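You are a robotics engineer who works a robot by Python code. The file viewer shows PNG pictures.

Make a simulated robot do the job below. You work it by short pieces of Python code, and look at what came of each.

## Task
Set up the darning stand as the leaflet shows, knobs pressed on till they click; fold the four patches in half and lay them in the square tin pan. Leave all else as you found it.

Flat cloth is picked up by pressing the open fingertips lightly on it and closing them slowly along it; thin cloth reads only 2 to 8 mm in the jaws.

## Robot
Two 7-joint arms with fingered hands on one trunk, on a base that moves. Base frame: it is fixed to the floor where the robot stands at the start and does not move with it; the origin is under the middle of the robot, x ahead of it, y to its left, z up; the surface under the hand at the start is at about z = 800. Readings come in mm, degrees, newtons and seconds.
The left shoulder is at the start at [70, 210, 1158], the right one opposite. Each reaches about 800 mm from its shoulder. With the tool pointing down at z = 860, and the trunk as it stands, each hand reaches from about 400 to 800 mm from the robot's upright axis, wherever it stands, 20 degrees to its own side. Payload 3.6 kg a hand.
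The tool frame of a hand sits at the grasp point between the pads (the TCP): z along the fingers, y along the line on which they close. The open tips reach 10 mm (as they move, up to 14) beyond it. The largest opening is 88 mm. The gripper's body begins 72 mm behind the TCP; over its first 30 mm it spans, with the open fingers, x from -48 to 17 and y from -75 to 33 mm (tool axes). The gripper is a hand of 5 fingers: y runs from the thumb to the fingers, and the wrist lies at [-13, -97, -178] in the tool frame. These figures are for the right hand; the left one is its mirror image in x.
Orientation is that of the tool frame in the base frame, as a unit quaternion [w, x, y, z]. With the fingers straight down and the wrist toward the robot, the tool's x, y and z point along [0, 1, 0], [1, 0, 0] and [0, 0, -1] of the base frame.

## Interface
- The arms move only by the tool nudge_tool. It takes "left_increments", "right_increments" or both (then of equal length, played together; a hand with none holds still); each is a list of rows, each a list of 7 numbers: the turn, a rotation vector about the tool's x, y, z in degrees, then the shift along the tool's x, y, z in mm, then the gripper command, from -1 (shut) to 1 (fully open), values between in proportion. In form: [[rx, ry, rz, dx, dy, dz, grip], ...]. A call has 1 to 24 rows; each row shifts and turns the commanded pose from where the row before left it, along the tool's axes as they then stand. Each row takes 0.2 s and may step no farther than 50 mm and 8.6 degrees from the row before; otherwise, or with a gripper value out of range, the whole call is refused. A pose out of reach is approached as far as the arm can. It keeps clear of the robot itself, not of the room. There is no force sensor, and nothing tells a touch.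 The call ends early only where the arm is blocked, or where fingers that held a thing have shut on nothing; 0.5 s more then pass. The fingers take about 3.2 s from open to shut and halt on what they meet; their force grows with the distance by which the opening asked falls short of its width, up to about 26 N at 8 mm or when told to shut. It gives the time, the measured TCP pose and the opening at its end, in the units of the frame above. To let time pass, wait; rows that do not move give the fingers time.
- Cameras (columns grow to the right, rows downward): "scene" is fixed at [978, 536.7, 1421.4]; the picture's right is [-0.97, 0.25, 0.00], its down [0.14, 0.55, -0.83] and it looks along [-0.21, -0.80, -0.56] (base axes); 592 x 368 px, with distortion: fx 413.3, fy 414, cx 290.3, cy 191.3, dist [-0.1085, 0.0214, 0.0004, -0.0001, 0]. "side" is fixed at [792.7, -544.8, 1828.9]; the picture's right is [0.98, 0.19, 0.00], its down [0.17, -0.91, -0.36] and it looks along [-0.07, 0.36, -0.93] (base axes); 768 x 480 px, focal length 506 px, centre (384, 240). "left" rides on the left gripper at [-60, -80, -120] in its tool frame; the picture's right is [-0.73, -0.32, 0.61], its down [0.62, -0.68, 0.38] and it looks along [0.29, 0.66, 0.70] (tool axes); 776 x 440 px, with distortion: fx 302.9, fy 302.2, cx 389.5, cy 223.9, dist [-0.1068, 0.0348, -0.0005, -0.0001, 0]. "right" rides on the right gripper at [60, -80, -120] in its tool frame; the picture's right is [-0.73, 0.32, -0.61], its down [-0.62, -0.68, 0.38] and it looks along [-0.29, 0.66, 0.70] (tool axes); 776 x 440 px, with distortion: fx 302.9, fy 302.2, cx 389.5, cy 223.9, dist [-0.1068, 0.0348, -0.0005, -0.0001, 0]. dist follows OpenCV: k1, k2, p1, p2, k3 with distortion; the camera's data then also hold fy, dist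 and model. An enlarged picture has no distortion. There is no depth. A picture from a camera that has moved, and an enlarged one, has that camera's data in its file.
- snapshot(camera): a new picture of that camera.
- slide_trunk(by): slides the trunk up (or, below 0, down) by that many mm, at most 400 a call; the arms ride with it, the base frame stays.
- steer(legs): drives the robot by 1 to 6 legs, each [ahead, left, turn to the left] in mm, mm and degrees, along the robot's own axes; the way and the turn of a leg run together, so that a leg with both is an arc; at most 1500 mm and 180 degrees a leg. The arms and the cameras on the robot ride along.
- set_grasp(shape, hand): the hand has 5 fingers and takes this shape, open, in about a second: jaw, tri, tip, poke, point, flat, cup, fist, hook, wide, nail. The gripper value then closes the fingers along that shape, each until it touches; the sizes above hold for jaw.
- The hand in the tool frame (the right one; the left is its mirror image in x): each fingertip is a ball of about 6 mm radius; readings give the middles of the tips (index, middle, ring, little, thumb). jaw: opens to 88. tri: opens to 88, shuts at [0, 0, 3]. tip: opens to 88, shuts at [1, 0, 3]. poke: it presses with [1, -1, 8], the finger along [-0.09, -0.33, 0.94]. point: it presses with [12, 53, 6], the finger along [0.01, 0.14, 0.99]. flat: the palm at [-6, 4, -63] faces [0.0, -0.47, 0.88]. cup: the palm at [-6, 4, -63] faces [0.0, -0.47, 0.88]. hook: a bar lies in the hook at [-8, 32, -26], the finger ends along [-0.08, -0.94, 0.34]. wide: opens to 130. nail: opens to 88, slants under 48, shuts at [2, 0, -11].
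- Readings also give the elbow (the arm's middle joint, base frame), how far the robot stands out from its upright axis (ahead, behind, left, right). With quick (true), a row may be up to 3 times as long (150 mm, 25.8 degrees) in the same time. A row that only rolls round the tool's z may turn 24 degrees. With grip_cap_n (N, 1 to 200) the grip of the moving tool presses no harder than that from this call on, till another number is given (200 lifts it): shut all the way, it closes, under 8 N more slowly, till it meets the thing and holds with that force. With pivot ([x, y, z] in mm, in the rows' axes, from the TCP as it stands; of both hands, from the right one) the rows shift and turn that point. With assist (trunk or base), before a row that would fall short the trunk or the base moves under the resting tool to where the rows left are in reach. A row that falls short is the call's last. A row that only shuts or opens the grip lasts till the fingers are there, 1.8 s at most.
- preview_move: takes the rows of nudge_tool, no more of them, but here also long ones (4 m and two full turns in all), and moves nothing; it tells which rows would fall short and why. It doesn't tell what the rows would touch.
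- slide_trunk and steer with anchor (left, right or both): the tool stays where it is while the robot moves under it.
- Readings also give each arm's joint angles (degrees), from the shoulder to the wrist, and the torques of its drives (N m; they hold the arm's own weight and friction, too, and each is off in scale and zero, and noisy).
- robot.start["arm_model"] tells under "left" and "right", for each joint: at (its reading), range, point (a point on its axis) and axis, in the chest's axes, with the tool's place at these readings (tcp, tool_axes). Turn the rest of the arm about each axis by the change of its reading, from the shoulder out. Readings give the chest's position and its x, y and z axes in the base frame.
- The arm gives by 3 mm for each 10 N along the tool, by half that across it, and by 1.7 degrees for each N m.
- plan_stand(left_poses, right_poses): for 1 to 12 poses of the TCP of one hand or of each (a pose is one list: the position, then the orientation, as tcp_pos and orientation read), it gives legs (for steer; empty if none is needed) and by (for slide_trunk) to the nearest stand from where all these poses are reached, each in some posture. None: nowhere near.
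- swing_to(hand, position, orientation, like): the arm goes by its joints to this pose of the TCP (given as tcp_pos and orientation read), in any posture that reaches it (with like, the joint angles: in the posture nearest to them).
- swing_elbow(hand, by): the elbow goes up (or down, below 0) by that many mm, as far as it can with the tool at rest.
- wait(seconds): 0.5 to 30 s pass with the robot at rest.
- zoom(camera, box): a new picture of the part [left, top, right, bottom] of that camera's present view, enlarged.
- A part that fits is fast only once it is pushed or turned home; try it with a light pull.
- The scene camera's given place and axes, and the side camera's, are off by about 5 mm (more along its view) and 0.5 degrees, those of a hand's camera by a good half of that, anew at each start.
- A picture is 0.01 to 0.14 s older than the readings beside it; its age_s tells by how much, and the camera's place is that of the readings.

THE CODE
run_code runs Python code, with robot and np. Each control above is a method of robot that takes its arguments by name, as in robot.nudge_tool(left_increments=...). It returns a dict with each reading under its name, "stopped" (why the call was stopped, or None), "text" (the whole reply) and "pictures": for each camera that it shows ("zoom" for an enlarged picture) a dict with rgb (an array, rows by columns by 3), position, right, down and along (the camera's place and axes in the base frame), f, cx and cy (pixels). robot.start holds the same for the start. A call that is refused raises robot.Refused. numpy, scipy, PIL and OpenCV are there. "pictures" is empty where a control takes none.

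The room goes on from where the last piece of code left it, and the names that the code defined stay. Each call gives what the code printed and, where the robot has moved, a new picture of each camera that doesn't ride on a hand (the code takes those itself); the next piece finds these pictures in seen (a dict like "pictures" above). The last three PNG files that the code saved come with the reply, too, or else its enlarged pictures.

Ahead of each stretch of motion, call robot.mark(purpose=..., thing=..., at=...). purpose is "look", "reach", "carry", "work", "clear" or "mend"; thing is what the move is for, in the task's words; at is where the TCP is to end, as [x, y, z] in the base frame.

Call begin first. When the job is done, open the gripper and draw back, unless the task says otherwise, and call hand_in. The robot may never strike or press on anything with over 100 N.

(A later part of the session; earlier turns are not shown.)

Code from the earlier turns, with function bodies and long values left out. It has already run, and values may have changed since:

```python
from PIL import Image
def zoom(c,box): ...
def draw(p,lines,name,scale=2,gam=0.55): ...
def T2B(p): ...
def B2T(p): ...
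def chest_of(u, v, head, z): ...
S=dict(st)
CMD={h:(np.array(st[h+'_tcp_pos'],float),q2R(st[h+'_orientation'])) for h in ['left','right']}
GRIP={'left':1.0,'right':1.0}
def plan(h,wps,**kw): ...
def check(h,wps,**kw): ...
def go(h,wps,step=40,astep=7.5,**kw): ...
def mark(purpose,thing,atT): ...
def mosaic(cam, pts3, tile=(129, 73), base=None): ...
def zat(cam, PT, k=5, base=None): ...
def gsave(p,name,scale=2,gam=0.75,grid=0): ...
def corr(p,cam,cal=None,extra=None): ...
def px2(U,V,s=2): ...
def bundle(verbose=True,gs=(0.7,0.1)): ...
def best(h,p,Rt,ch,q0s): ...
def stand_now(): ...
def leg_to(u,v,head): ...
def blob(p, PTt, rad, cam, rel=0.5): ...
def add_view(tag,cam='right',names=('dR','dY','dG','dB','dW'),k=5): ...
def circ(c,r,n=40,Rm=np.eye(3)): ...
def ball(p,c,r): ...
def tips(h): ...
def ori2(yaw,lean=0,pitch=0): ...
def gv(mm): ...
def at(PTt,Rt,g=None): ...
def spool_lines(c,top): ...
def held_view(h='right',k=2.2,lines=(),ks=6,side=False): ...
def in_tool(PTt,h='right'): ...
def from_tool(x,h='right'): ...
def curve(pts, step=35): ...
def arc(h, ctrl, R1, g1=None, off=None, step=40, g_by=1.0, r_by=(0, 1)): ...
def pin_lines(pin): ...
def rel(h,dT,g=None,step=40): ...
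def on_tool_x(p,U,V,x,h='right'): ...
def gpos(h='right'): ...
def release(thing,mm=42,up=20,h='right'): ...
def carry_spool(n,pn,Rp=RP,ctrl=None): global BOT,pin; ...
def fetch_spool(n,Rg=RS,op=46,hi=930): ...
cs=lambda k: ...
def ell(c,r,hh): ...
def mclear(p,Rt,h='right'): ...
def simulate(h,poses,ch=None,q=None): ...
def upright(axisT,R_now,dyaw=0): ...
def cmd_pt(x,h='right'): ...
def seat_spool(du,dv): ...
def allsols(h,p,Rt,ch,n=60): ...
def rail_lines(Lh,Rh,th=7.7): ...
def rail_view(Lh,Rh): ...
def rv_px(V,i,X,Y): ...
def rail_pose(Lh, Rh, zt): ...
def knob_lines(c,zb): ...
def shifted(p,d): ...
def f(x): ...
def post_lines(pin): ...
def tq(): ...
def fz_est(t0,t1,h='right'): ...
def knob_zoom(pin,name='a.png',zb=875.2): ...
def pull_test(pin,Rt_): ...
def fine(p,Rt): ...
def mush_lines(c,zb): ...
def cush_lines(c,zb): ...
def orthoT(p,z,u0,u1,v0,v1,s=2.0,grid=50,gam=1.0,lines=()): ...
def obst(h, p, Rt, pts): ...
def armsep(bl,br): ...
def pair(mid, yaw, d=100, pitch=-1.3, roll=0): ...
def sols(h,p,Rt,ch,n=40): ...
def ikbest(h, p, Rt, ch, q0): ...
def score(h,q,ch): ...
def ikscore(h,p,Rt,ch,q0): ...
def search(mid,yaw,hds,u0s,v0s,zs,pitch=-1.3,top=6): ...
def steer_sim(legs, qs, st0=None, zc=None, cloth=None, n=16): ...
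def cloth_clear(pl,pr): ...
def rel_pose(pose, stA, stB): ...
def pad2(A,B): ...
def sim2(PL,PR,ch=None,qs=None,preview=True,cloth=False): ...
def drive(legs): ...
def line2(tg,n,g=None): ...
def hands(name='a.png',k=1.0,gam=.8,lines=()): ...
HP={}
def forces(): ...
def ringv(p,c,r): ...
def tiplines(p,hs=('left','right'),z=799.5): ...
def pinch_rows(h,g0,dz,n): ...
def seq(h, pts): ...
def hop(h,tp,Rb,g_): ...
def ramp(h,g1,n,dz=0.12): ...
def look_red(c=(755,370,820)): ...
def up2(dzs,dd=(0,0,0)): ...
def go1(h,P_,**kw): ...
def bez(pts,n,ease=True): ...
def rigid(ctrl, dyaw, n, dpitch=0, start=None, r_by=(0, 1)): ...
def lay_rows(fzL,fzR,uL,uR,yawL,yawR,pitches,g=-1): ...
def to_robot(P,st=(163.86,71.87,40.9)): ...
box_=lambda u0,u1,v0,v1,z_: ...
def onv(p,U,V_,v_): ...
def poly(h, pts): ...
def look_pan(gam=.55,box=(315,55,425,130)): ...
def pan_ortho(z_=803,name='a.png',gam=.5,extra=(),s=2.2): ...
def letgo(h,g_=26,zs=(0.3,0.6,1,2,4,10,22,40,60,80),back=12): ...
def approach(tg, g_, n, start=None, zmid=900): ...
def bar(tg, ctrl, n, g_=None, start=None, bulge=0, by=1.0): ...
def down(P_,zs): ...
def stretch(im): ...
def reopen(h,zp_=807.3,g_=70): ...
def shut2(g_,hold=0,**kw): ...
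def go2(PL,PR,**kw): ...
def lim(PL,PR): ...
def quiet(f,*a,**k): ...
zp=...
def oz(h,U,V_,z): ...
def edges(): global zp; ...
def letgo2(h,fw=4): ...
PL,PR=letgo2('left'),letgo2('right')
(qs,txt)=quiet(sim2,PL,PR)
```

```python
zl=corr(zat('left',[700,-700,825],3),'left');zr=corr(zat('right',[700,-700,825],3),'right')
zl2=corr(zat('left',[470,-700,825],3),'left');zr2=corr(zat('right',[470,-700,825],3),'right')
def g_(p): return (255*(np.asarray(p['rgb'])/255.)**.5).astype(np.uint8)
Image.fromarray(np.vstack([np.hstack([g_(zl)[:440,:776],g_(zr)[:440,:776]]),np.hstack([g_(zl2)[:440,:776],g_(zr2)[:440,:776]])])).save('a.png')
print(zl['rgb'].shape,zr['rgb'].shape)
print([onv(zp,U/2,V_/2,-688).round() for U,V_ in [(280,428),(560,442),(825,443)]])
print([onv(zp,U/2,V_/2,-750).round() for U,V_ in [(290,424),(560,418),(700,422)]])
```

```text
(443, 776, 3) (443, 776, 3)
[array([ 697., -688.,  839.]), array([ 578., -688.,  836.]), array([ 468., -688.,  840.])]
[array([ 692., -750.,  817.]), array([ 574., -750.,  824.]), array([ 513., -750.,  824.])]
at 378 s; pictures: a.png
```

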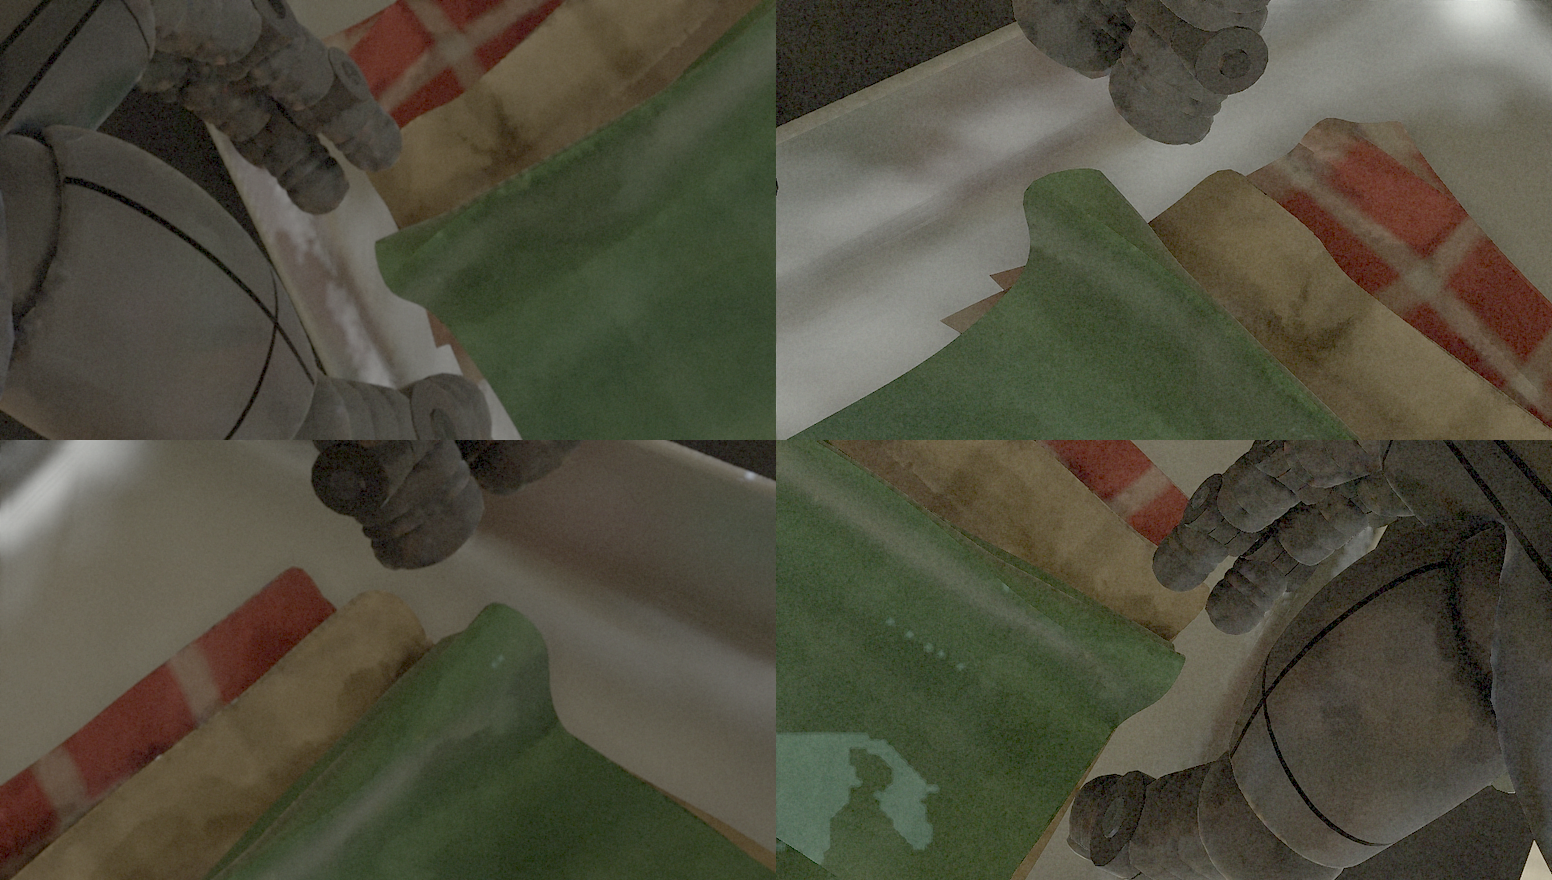

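```python
zs_=corr(zoom('scene',[385,270,565,368]),'scene')
pc=corr(zoom('side',[255,30,435,170]),'side')
Image.fromarray(orthoT(pc,801,290,600,200,540,s=2.6,grid=20,gam=1.3)).save('a.png')
stP=stand_now()
for stA_ in [(-82,400,-20.7),(-60,440,-25),(-60,480,-30),(-40,520,-35)]:
    print('=====',stA_)
    hv=pair([440,381,1110],0,d=85,pitch=14)
    tgP={h:rel_pose(hv[h],stA_,stP) for h in hv};mid=B2T((tgP['left'][0]+tgP['right'][0])/2);print(mid.round())
    PL,PR=bar(tgP,[[583,-650,1000],[mid[0],mid[1]-10,1080]],12,70)
    qs=sim2(PL,PR,preview=False)
    print(np.round(leg_to(*stA_)),steer_sim([leg_to(*stA_)],qs))
    chA=chest_of(*stA_,S['chest position'][2])
    tg=pair([434,381,818],0,d=85,pitch=0)
    DL,DR=bar(tg,[[436,381,1000],[434,381,900]],12,70,start=hv)
    DL=down(DL,[807.3]);DR=down(DR,[807.3])
    qs=sim2(DL,DR,ch=chA,qs=qs)
```

```text
===== (-82, 400, -20.7)
[ 595. -571. 1110.]
12 rows err 0.0 sep -6 cloth 
   left margin,easel,wall,stand [  5. 148. 112. 286.] q [ 122.   61. -121.  122.   79.  -76.   82.] elbow [ 697. -185. 1348.]
   right margin,easel,wall,stand [  7. 367.  96. 413.] q [102.   6. -99.  82.  84. -71.  58.] elbow [ 212. -683. 1330.]
[-623.  347.   36.] ({'left': [68.0, 364.0, 163.0], 'right': [36.0, 159.0, 163.0]}, 1000000000, 'umax', 179, array([-82. , 400. , -20.7]))
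13 rows err 0.0 sep -6 cloth 
   left margin,easel,wall,stand [   7.  168. 1224.  260.] q [  77.   44. -132.  105.   17.  -60.  125.] elbow [ 337.  679. 1198.]
   right margin,easel,wall,stand [ 12.  31. 853.  83.] q [  70.    1. -119.   69.   33.  -44.   87.] elbow [ 180.  101. 1151.]
===== (-60, 440, -25)
[ 578. -561. 1110.]
12 rows err 0.0 sep -6 cloth 
   left margin,easel,wall,stand [  1. 148. 112. 286.] q [ 123.   61. -121.  127.   79.  -80.   91.] elbow [ 696. -184. 1350.]
   right margin,easel,wall,stand [  8. 361.  93. 413.] q [103.   8. -99.  86.  84. -70.  56.] elbow [ 201. -689. 1332.]
[-642.  367.   32.] ({'left': [61.0, 371.0, 163.0], 'right': [35.0, 154.0, 163.0]}, 1000000000, 'umax', 179, array([-60., 440., -25.]))
13 rows err 0.0 sep -6 cloth 
   left margin,easel,wall,stand [   4.  168. 1224.  260.] q [  78.   42. -134.  109.   18.  -66.  132.] elbow [ 381.  675. 1197.]
   right margin,easel,wall,stand [ 13.  31. 862.  83.] q [  70.    4. -118.   73.   31.  -43.   84.] elbow [ 172.  106. 1150.]
===== (-60, 480, -30)
[ 586. -562. 1110.]
12 rows err 0.0 sep -6 cloth 
   left margin,easel,wall,stand [  1. 148. 113. 286.] q [ 126.   60. -124.  128.   79.  -80.   96.] elbow [ 694. -185. 1358.]
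   right margin,easel,wall,stand [  8. 364.  94. 413.] q [102.   6. -98.  82.  86. -68.  48.] elbow [ 211. -684. 1327.]
[-683.  367.   27.] ({'left': [59.0, 368.0, 163.0], 'right': [35.0, 161.0, 163.0]}, 1000000000, 'umax', 178, array([-60., 480., -30.]))
13 rows err 0.0 sep -6 cloth 
   left margin,easel,wall,stand [   3.  168. 1224.  260.] q [  79.   39. -137.  108.   22.  -68.  137.] elbow [ 403.  663. 1202.]
   right margin,easel,wall,stand [ 15.  31. 890.  83.] q [  69.    3. -116.   69.   34.  -38.   75.] elbow [ 144.  134. 1146.]
===== (-40, 520, -35)
[ 578. -555. 1110.]
12 rows err 0.0 sep -6 cloth 
   left margin,easel,wall,stand [  1. 148. 113. 286.] q [ 131.   57. -128.  131.   81.  -80.  105.] elbow [ 689. -189. 1374.]
   right margin,easel,wall,stand [  8. 362.  93. 414.] q [101.   7. -98.  82.  87. -67.  43.] elbow [ 209. -686. 1326.]
[-711.  378.   22.] ({'left': [57.0, 371.0, 163.0], 'right': [34.0, 161.0, 163.0]}, 1000000000, 'umax', 178, array([-40., 520., -35.]))
13 rows err 0.0 sep -6 cloth 
   left margin,easel,wall,stand [   3.  168. 1224.  260.] q [  81.   35. -141.  110.   25.  -72.  146.] elbow [ 438.  639. 1208.]
   right margin,easel,wall,stand [ 16.  31. 909.  83.] q [  68.    4. -115.   69.   36.  -35.   68.] elbow [ 128.  153. 1143.]
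at 378 s; pictures: a.png
```

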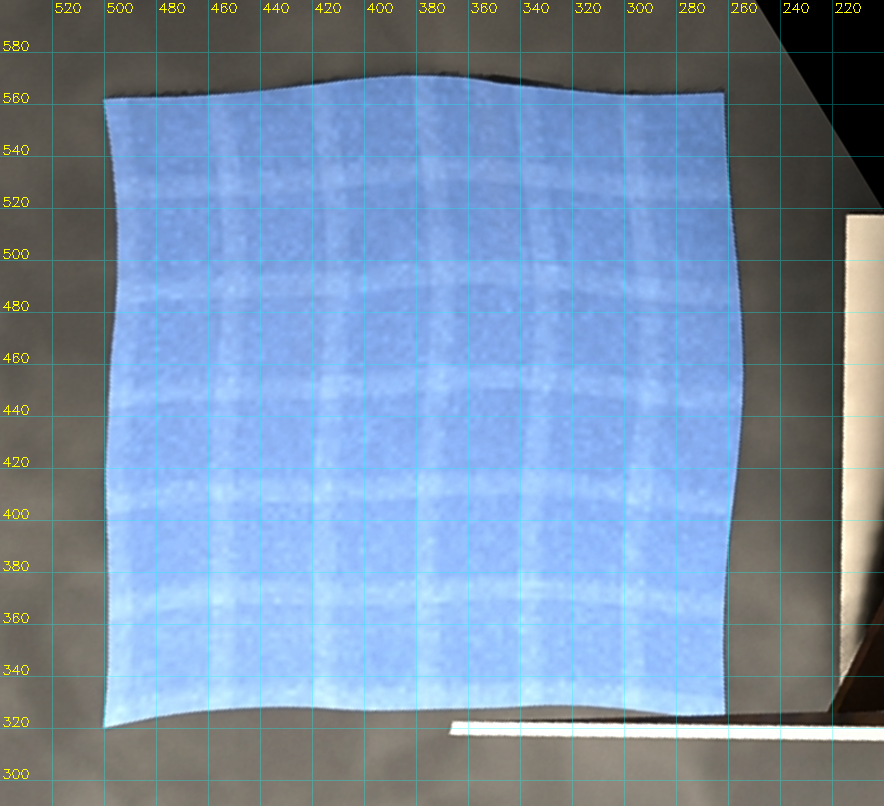

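```python
stA=(-84,398,-20.7)
hv=pair([440,381,1115],0,d=85,pitch=20)
tgP={h:rel_pose(hv[h],stA,stP) for h in hv};mid=B2T((tgP['left'][0]+tgP['right'][0])/2);print(mid.round())
PL,PR=bar(tgP,[[583,-645,1000],[mid[0],mid[1]-10,1080]],12,60)
lim(PL,PR);(qs,txt)=quiet(sim2,PL,PR);print(txt[:420]);print(steer_sim([leg_to(*stA)],qs))
if 'every row is in reach' in txt:
    mark('reach','blue patch',[440,381,1115])
    r=go2(PL,PR,grip_cap_n=10)
    qs={h:np.array(S[h+'_joint angles'],float) for h in ('left','right')}
    print(steer_sim([leg_to(*stA)],qs),S['chest position'])
```

```text
[ 598. -570. 1115.]
left 12 max turn 5.74 max step 30.9
right 12 max turn 5.72 max step 24.5
12 rows err 0.0 sep -6 cloth 
   left margin,easel,wall,stand [  4. 148. 112. 286.] q [ 123.   59. -120.  117.   87.  -77.   76.] elbow [ 696. -191. 1351.]
   right margin,easel,wall,stand [  5. 373.  96. 412.] q [101.   3. -97.  74.  89. -76.  52.] elbow [ 227. -674. 1325.]
every row is in reach
left fingertips at the last pose, as now bent (base frame): [[434.0, -721.0, 1103.0], [446.0, -714.0, 1103.0], [450.0, -69
({'left': [78.0, 357.0, 162.0], 'right': [36.0, 169.0, 163.0]}, 1000000000, 'umax', 179, array([-84. , 398. , -20.7]))
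left t 381.3 tcpT [ 647.7 -501.5 1113.9] err [ 0.3 -0.2 -1.1] rot [-0.4  0.2  0. ] gap 57.6 q [ 123.   60. -121.  118.   87.  -76.   76.] elbT [ 692.6 -187.2 1353. ]
right t 381.3 tcpT [ 547.5 -638.8 1114.5] err [-0.2  0.2 -0.5] rot [-0.   0.1  0.1] gap 60.5 q [ 106.    2. -103.   75.   95.  -72.   52.] elbT [ 223.8 -668.1 1345. ]
({'left': [77.0, 359.0, 162.0], 'right': [35.0, 174.0, 163.0]}, 1000000000, 'umax', 179, array([-84. , 398. , -20.7])) [83.0, -306.0, 1269.1]
at 381 s; pictures: scene, side
```

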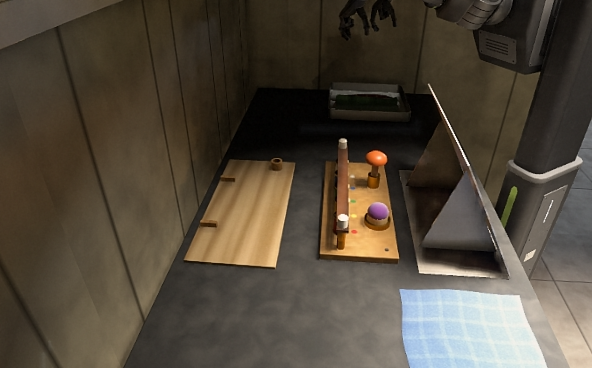

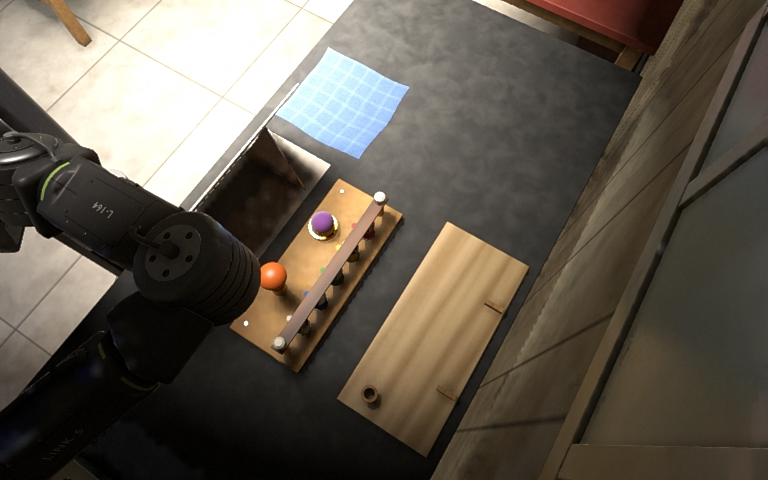

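```python
g_keep=dict(GRIP)
r=drive([leg_to(*stA)])
for h in GRIP: GRIP[h]=g_keep[h]
print(stand_now(),r.get('stopped'))
for h in CMD: print(h,B2T(CMD[h][0]).round(1))
hands('a.png',k=1,gam=.9)
ims=[orthoT(HP[h],801,280,620,160,540,s=2,grid=20,gam=1.1) for h in ('left','right')]
Image.fromarray(np.hstack(ims)).save('b.png')
```

```text
stand [-87.4 390.5 -19.3] chest z 1269.2
(np.float64(-87.37280425529026), np.float64(390.5255472777252), np.float64(-19.3)) None
left [ 433.5  475.6 1114. ]
right [ 437.4  305.6 1114.6]
at 386 s; pictures: scene, side, a.png, b.png
```

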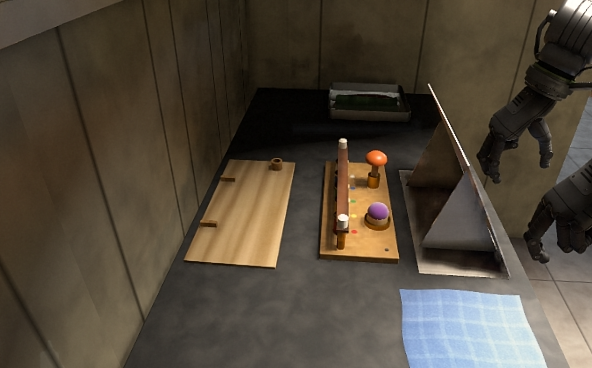

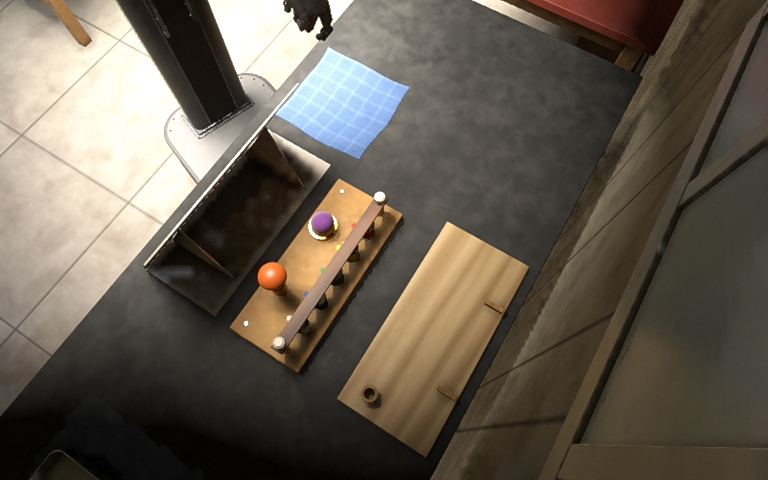

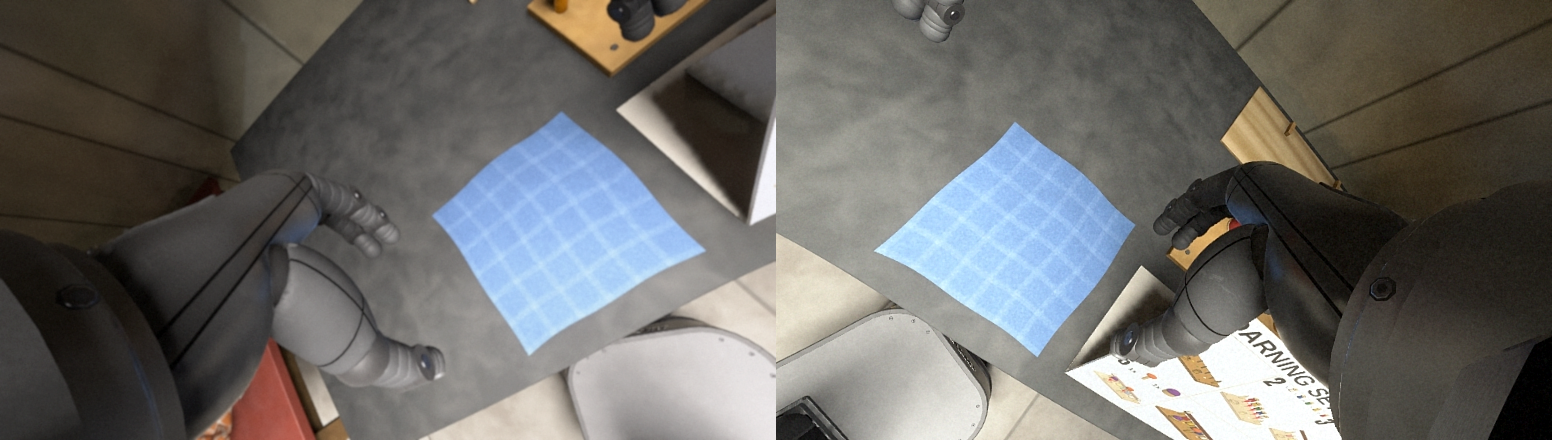

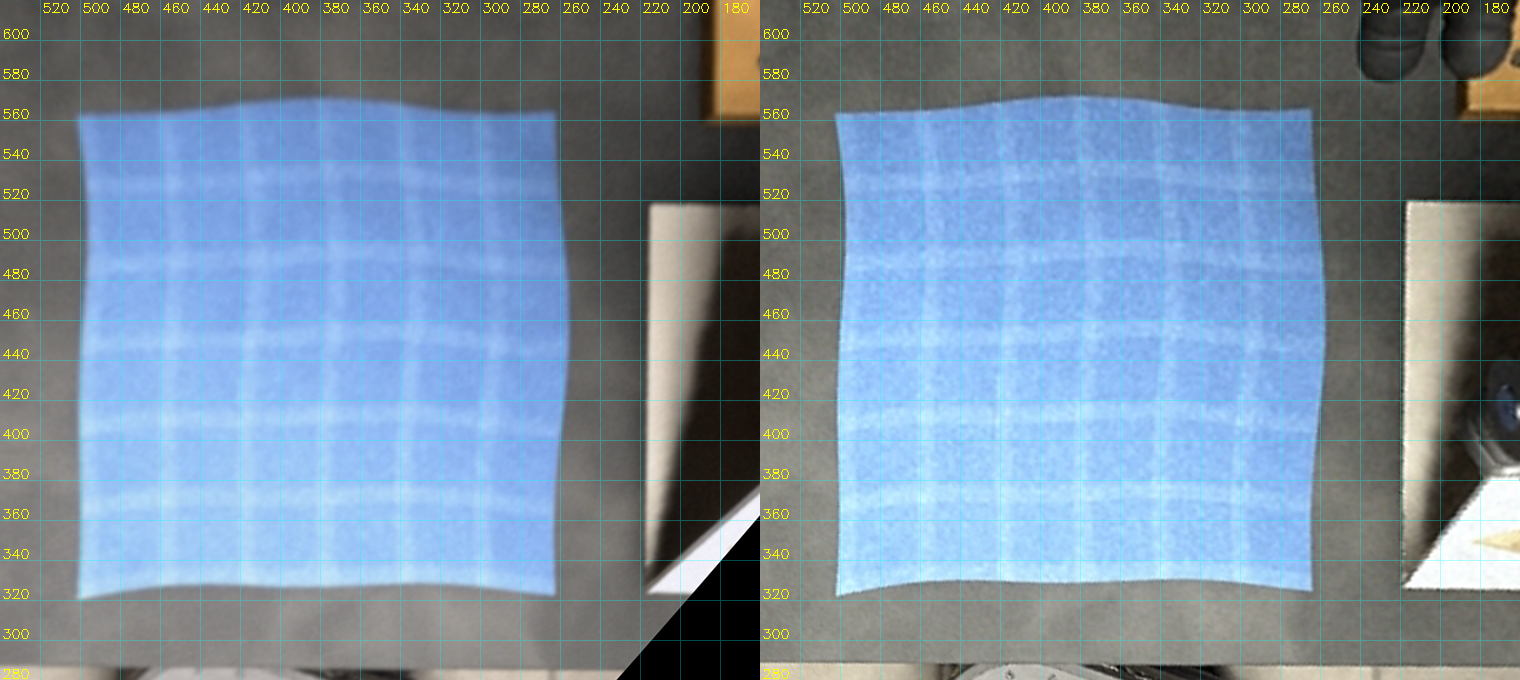

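```python
tg=pair([436,380,818],0,d=85,pitch=0)
PL,PR=bar(tg,[[436,392,1000],[436,381,900]],13,70,by=.85)
PL=down(PL,[812.5,807.3]);PR=down(PR,[812.5,807.3])
lim(PL,PR);(qs,txt)=quiet(sim2,PL,PR);print(txt[:420])
if 'every row is in reach' in txt:
    mark('reach','blue patch',[436,380,807])
    r=go2(PL,PR,grip_cap_n=10)
    hands('a.png',k=1,gam=.9)
```

```text
left 15 max turn 2.31 max step 29.6
right 15 max turn 2.32 max step 29.6
15 rows err 0.0 sep -7 cloth 
   left margin,easel,wall,stand [   6.  167. 1223.  258.] q [  78.   43. -132.  104.   17.  -58.  124.] elbow [ 331.  676. 1200.]
   right margin,easel,wall,stand [ 12.  30. 866.  82.] q [  74.   -2. -126.   69.   35.  -42.   94.] elbow [ 197.  105. 1169.]
every row is in reach
left fingertips at the last pose, as now bent (base frame): [[603.0, 261.0, 804.0], [609.0, 273.0, 804.0], [574
left t 389.3 tcpT [435.9 464.6 809.4] err [-0.1 -0.4  2.1] rot [ 0.1 -0.3  0. ] gap 67.3 q [  72.   47. -124.  105.   16.  -60.  118.] elbT [ 317.   691.7 1185. ]
right t 389.3 tcpT [436.1 295.1 810. ] err [0.1 0.1 2.7] rot [ 0.3 -0.4  0.1] gap 69.8 q [  69.    2. -116.   70.   31.  -46.   87.] elbT [ 182.1   89.5 1145.9]
at 389 s; pictures: scene, side, a.png
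```

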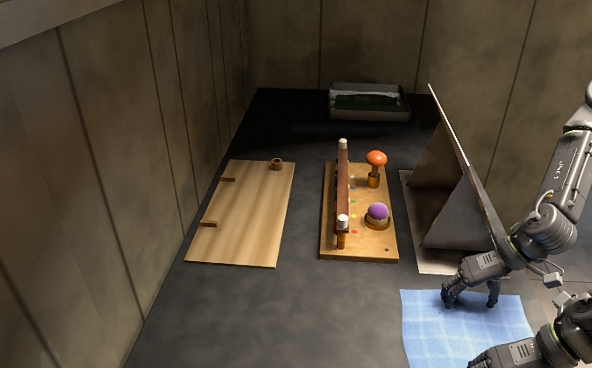

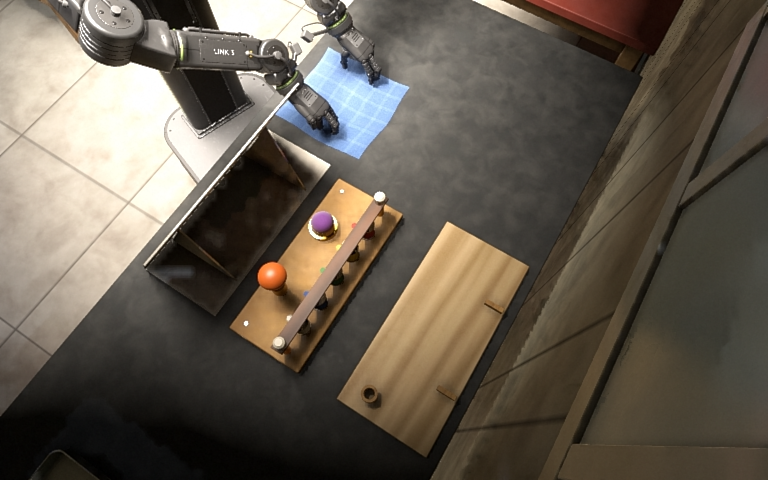

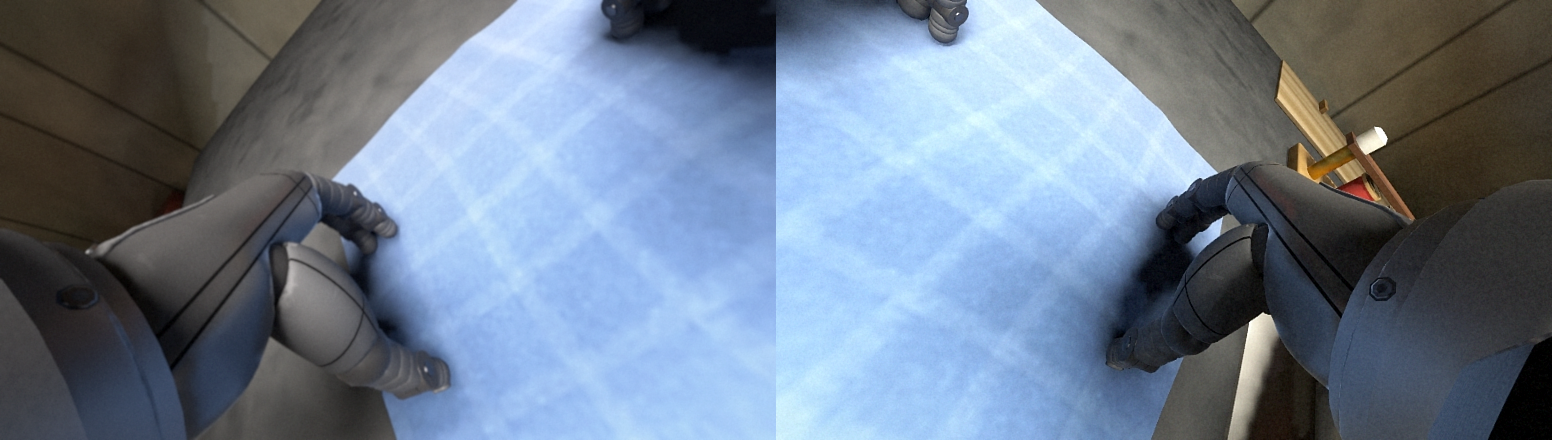

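```python
mark('work','blue patch',[436,380,807])
r=shut2(32,grip_cap_n=10)
for h in CMD: print(h,B2T(CMD[h][0]).round(1),GRIP[h])
hands('a.png',k=1,gam=1.1)
```

```text
left t 390.8 tcpT [438.6 464.  809.5] err [ 2.6 -1.   2.2] rot [-0.1 -0.5  0. ] gap 29.2 q [  72.   47. -124.  105.   16.  -60.  118.] elbT [ 316.7  692.6 1185. ]
right t 390.8 tcpT [438.5 294.5 809.7] err [ 2.5 -0.5  2.4] rot [ 0.4 -0.4  0. ] gap 32.0 q [  69.    2. -116.   70.   31.  -46.   87.] elbT [ 182.1   89.5 1145.9]
left [436.  465.  807.3] -0.2727272727272727
right [436.  295.  807.3] -0.2727272727272727
at 392 s; pictures: scene, side, a.png
```

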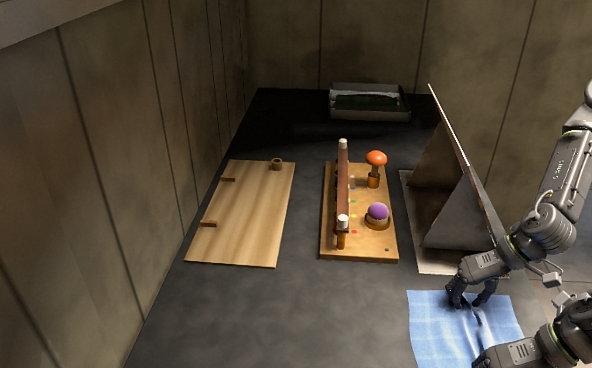

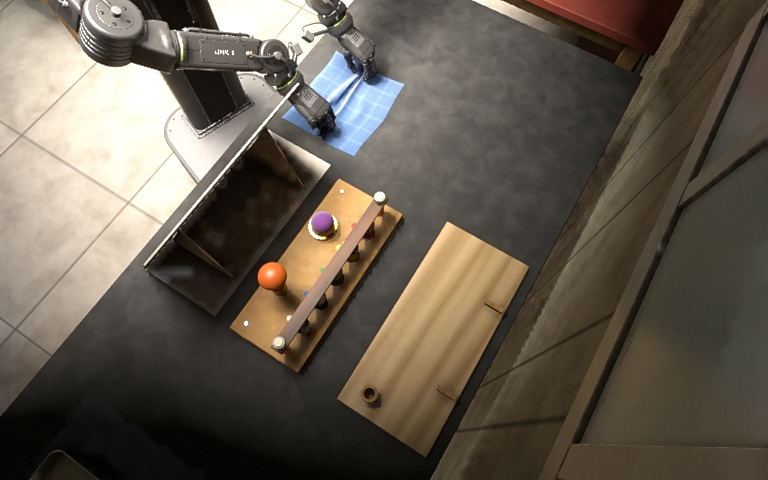

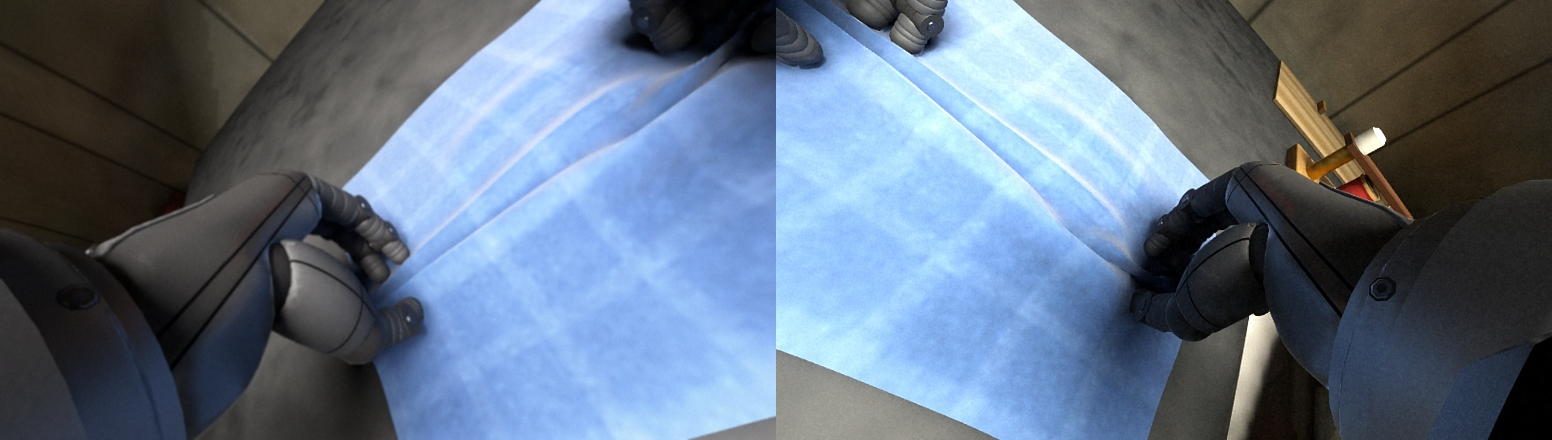

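```python
hands('a.png',k=2.5,gam=1.0)
z1=corr(zoom('scene',[425,280,535,368]),'scene');draw(z1,[],'b.png',scale=2,gam=1.2)
pc=corr(zoom('side',[270,35,420,165]),'side')
Image.fromarray(orthoT(pc,803,310,590,230,530,s=3,grid=20,gam=1.3)).save('c.png')
```

```text
at 392 s; pictures: a.png, b.png, c.png
```

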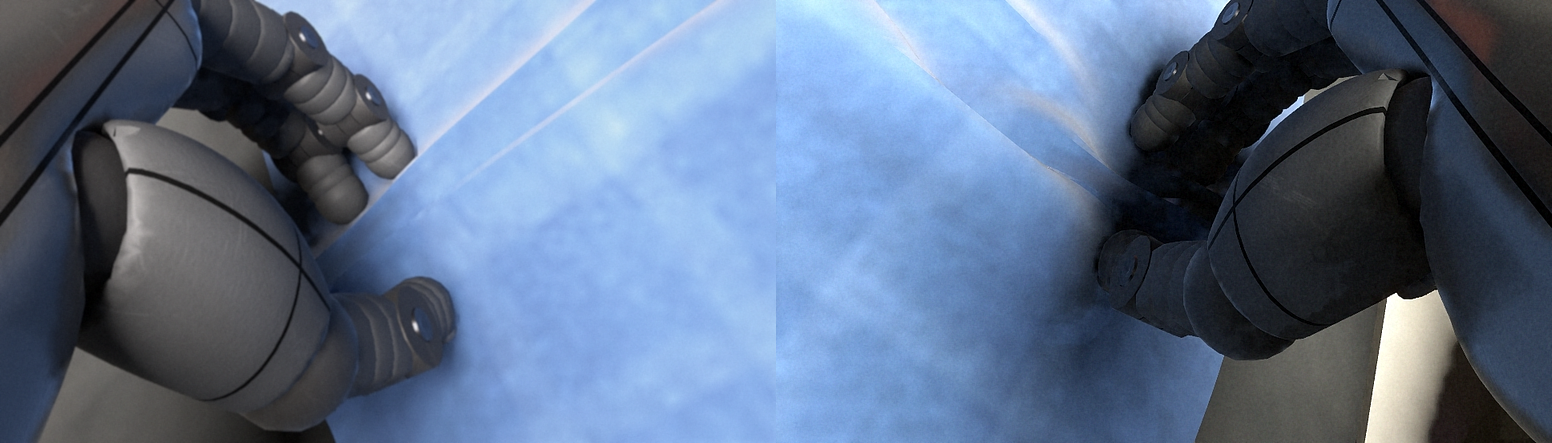

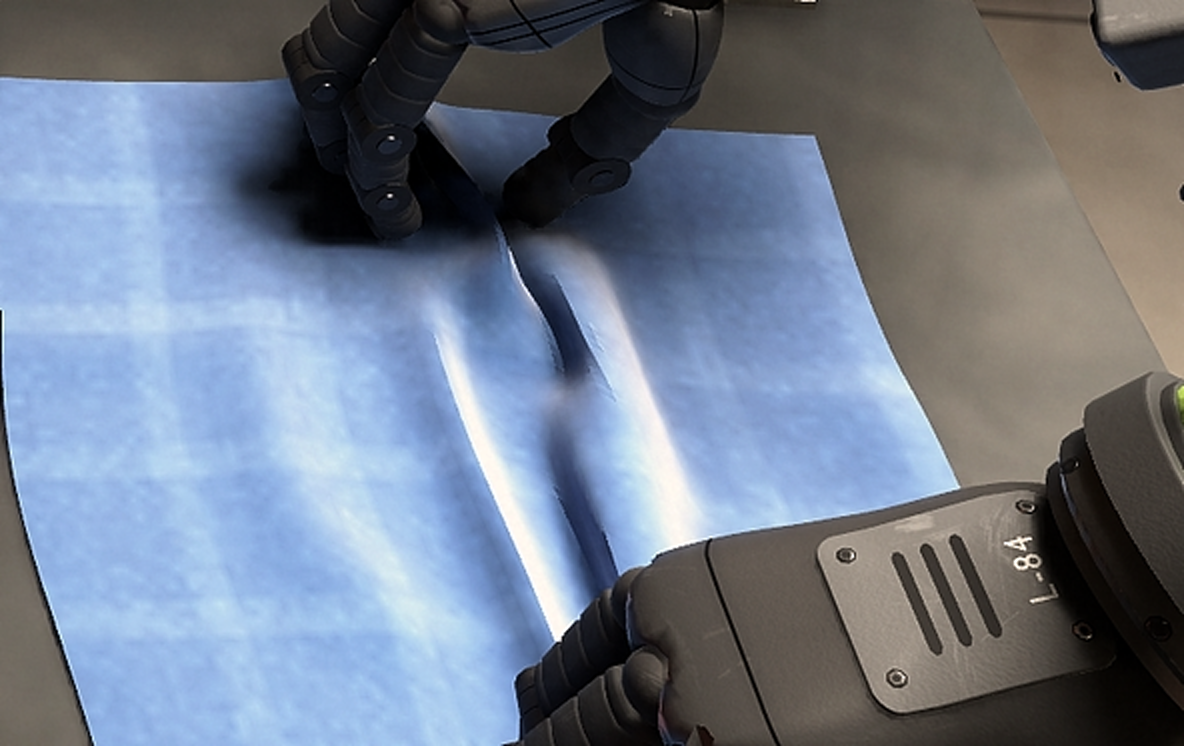

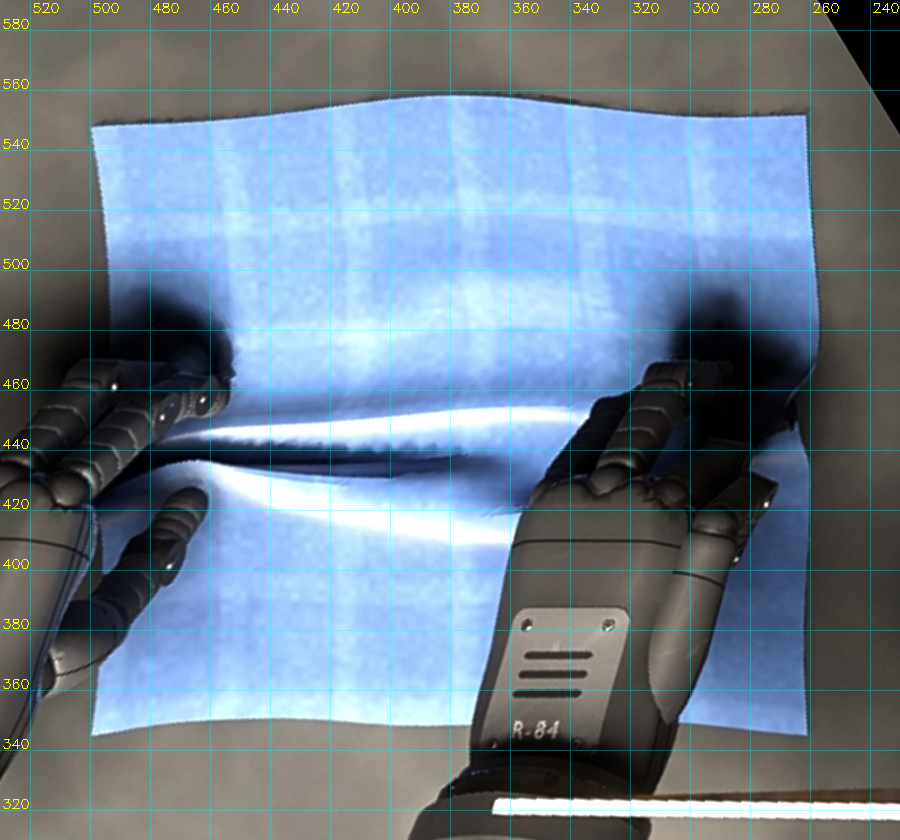

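```python
za=corr(zat('right',[436,455,812],4),'right');zb=corr(zat('left',[436,305,812],4),'left')
def g_(p,gam=.8): return (255*(np.asarray(p['rgb'])/255.)**gam).astype(np.uint8)
Image.fromarray(np.hstack([g_(za,1.1)[:440,:776],g_(zb,.7)[:440,:776]])).save('a.png')
pc=corr(zoom('side',[325,50,395,110]),'side');draw(pc,[],'b.png',scale=1.5,gam=.9)
```

```text
at 392 s; pictures: a.png, b.png
```

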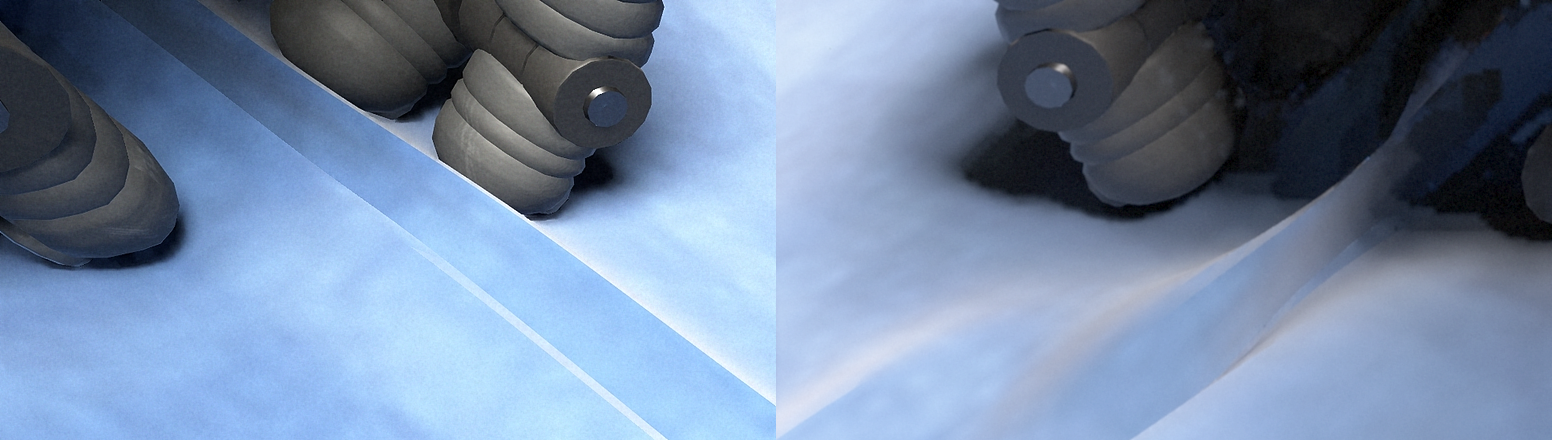

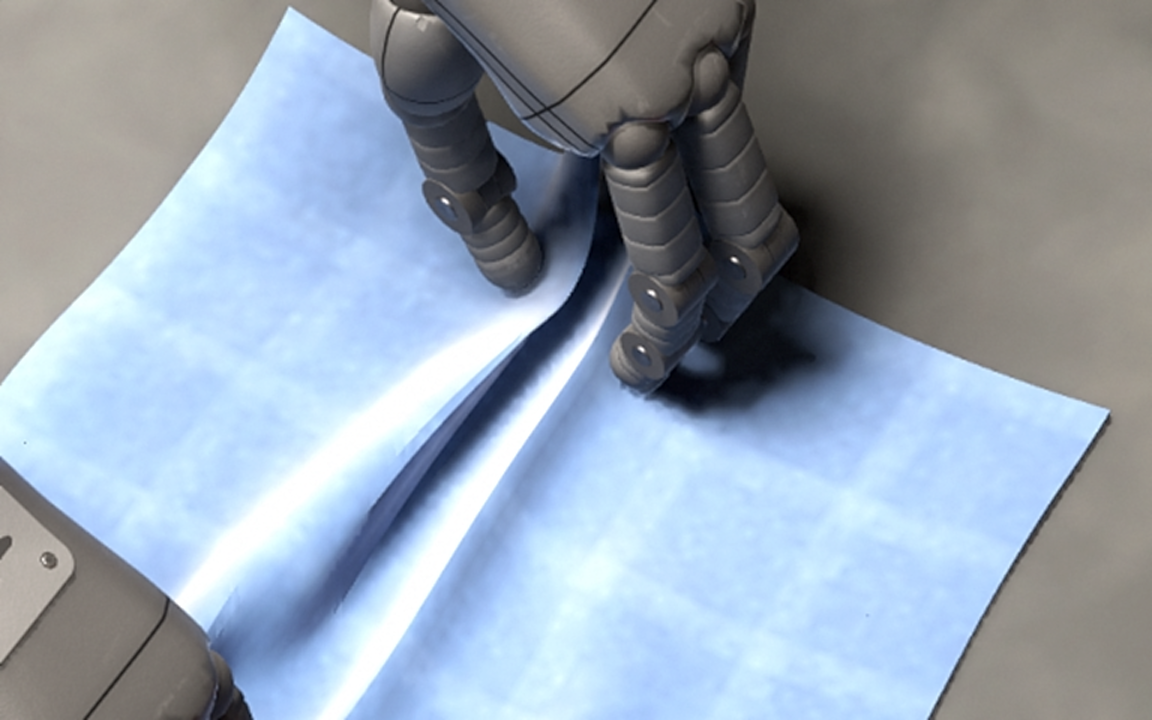

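```python
mark('mend','blue patch',[436,380,807])
r=shut2(74,grip_cap_n=10)
for h in CMD: print(h,B2T(CMD[h][0]).round(1),GRIP[h])
hands('a.png',k=1,gam=1.1)
pc=corr(zoom('side',[270,35,420,165]),'side')
Image.fromarray(orthoT(pc,801,310,590,230,530,s=3,grid=20,gam=1.3)).save('c.png')
```

```text
left t 393.0 tcpT [436.5 464.6 809.3] err [ 0.5 -0.4  2. ] rot [ 0.1 -0.5  0. ] gap 76.0 q [  72.   47. -124.  105.   16.  -60.  118.] elbT [ 316.7  692.6 1185. ]
right t 393.0 tcpT [436.8 295.  809.5] err [0.8 0.  2.2] rot [ 0.2 -0.5  0.1] gap 73.4 q [  69.    2. -116.   70.   31.  -46.   87.] elbT [ 182.1   89.5 1145.9]
left [436.  465.  807.3] 0.6818181818181819
right [436.  295.  807.3] 0.6818181818181819
at 393 s; pictures: scene, side, a.png, c.png
```

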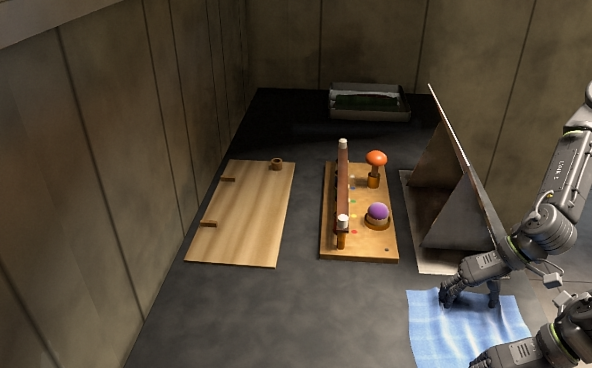

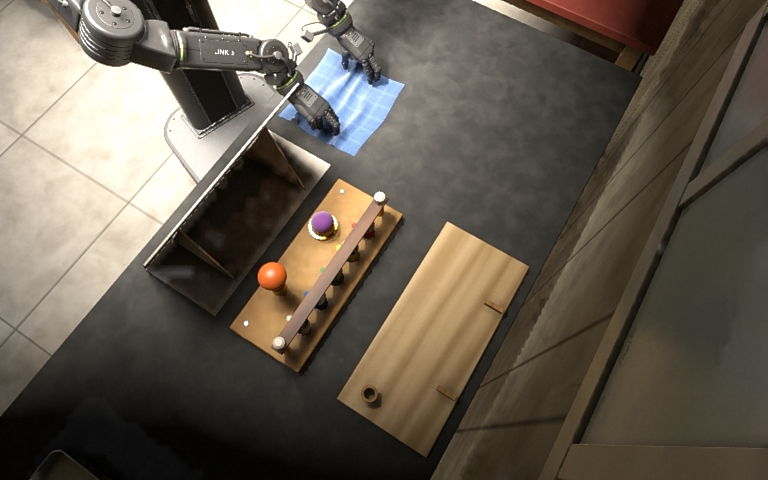

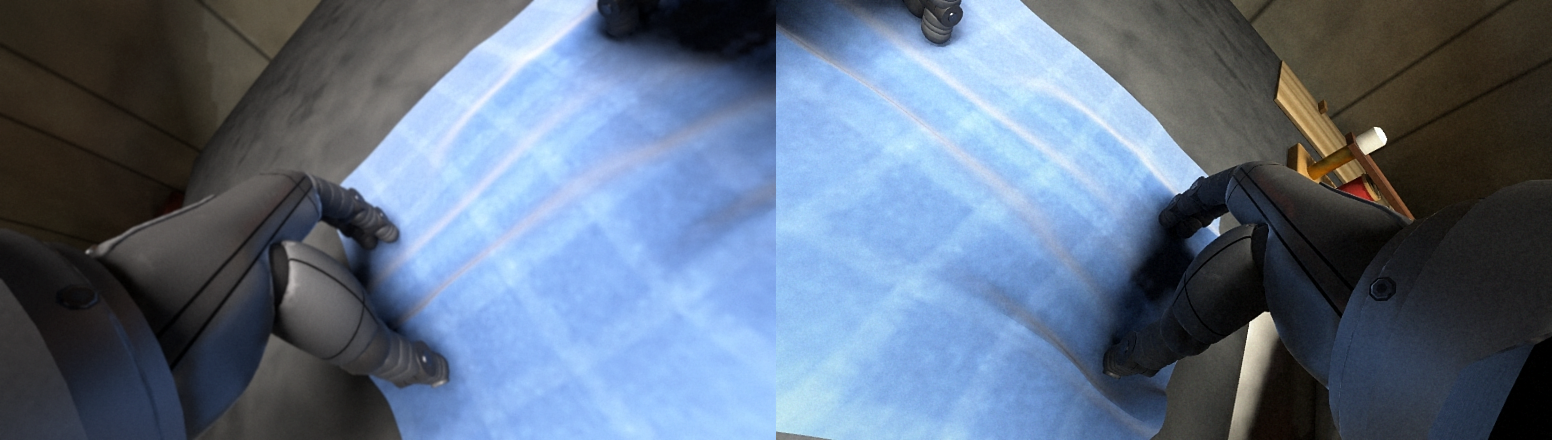

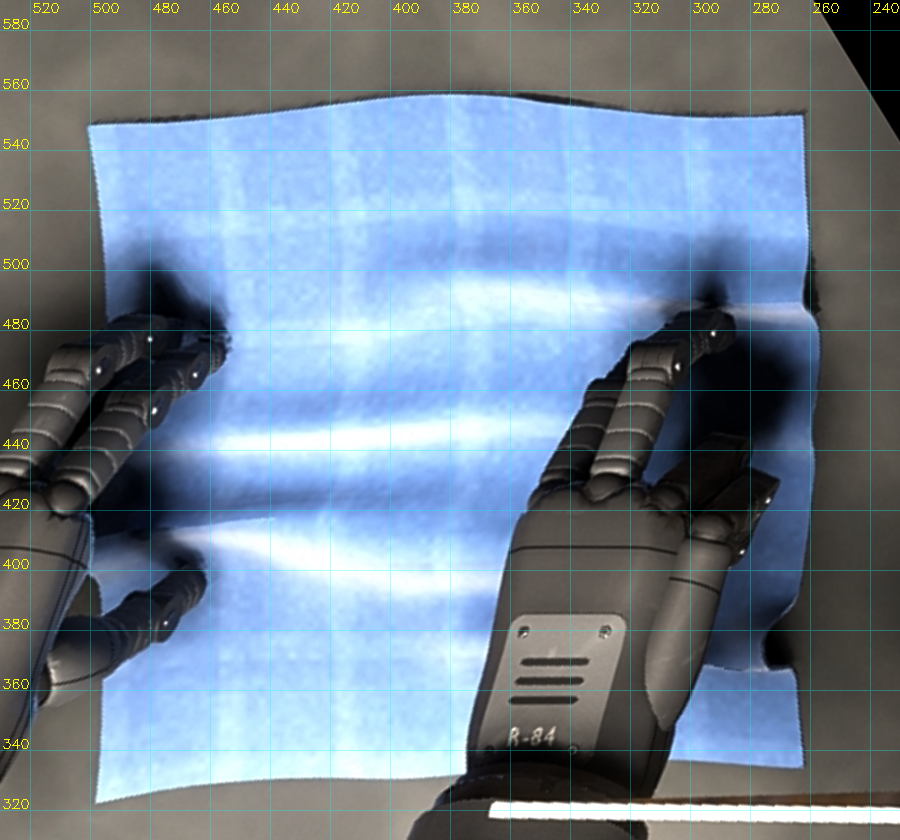

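```python
def path2(keys):
    out=[]
    for h,sg in (('left',1),('right',-1)):
        out.append(seq(h,[([u_,v_+sg*85,z_],g_,n,ori2(0,0,pt_)) for u_,v_,z_,pt_,g_,n in keys]))
    return out
keys=[(436,380,815,0,74,1),(445,382,830,-2,68,1),(480,386,834,-6,58,2),(502,387,826,-8,52,1),(505,387,816,-8,52,1),(505,387,811.5,-8,52,1),(505,387,811.5,-8,52,1),(537,387,811.5,-8,52,5),(537,387,818,-8,52,1),(530,386,830,-6,52,1),(490,383,838,-2,52,2),(465,381,830,0,52,1)]
PL,PR=path2(keys)
lim(PL,PR);qs=sim2(PL,PR)
print(ori2(0,0,-8).round(2), B2T(ori2(0,0,-8)[:,1]))
```

```text
left 18 max turn 2.0 max step 26.3
right 18 max turn 2.0 max step 26.3
18 rows err 0.0 sep -6 cloth 
   left margin,easel,wall,stand [  19.  166. 1223.  213.] q [  77.   47. -124.  102.   22.  -57.  113.] elbow [ 323.  694. 1201.]
   right margin,easel,wall,stand [  6.  26. 877.  57.] q [  71.   -1. -116.   64.   39.  -44.   80.] elbow [ 192.  105. 1159.]
every row is in reach
left fingertips at the last pose, as now bent (base frame): [[633.0, 250.0, 826.0], [642.0, 262.0, 827.0], [601.0, 292.0, 880.0], [605.0, 301.0, 885.0], [563.0, 284.0, 826.0]]
right fingertips at the last pose, as now bent (base frame): [[582.0, 103.0, 827.0], [579.0, 89.0, 827.0], [527.0, 94.0, 877.0], [522.0, 86.0, 882.0], [498.0, 128.0, 828.0]]
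[[ 0.4  0.9  0.1]
 [ 0.9 -0.3 -0.1]
 [ 0.   0.1 -1. ]] [1.  0.  0.1]
at 393 s; pictures: scene, side
```

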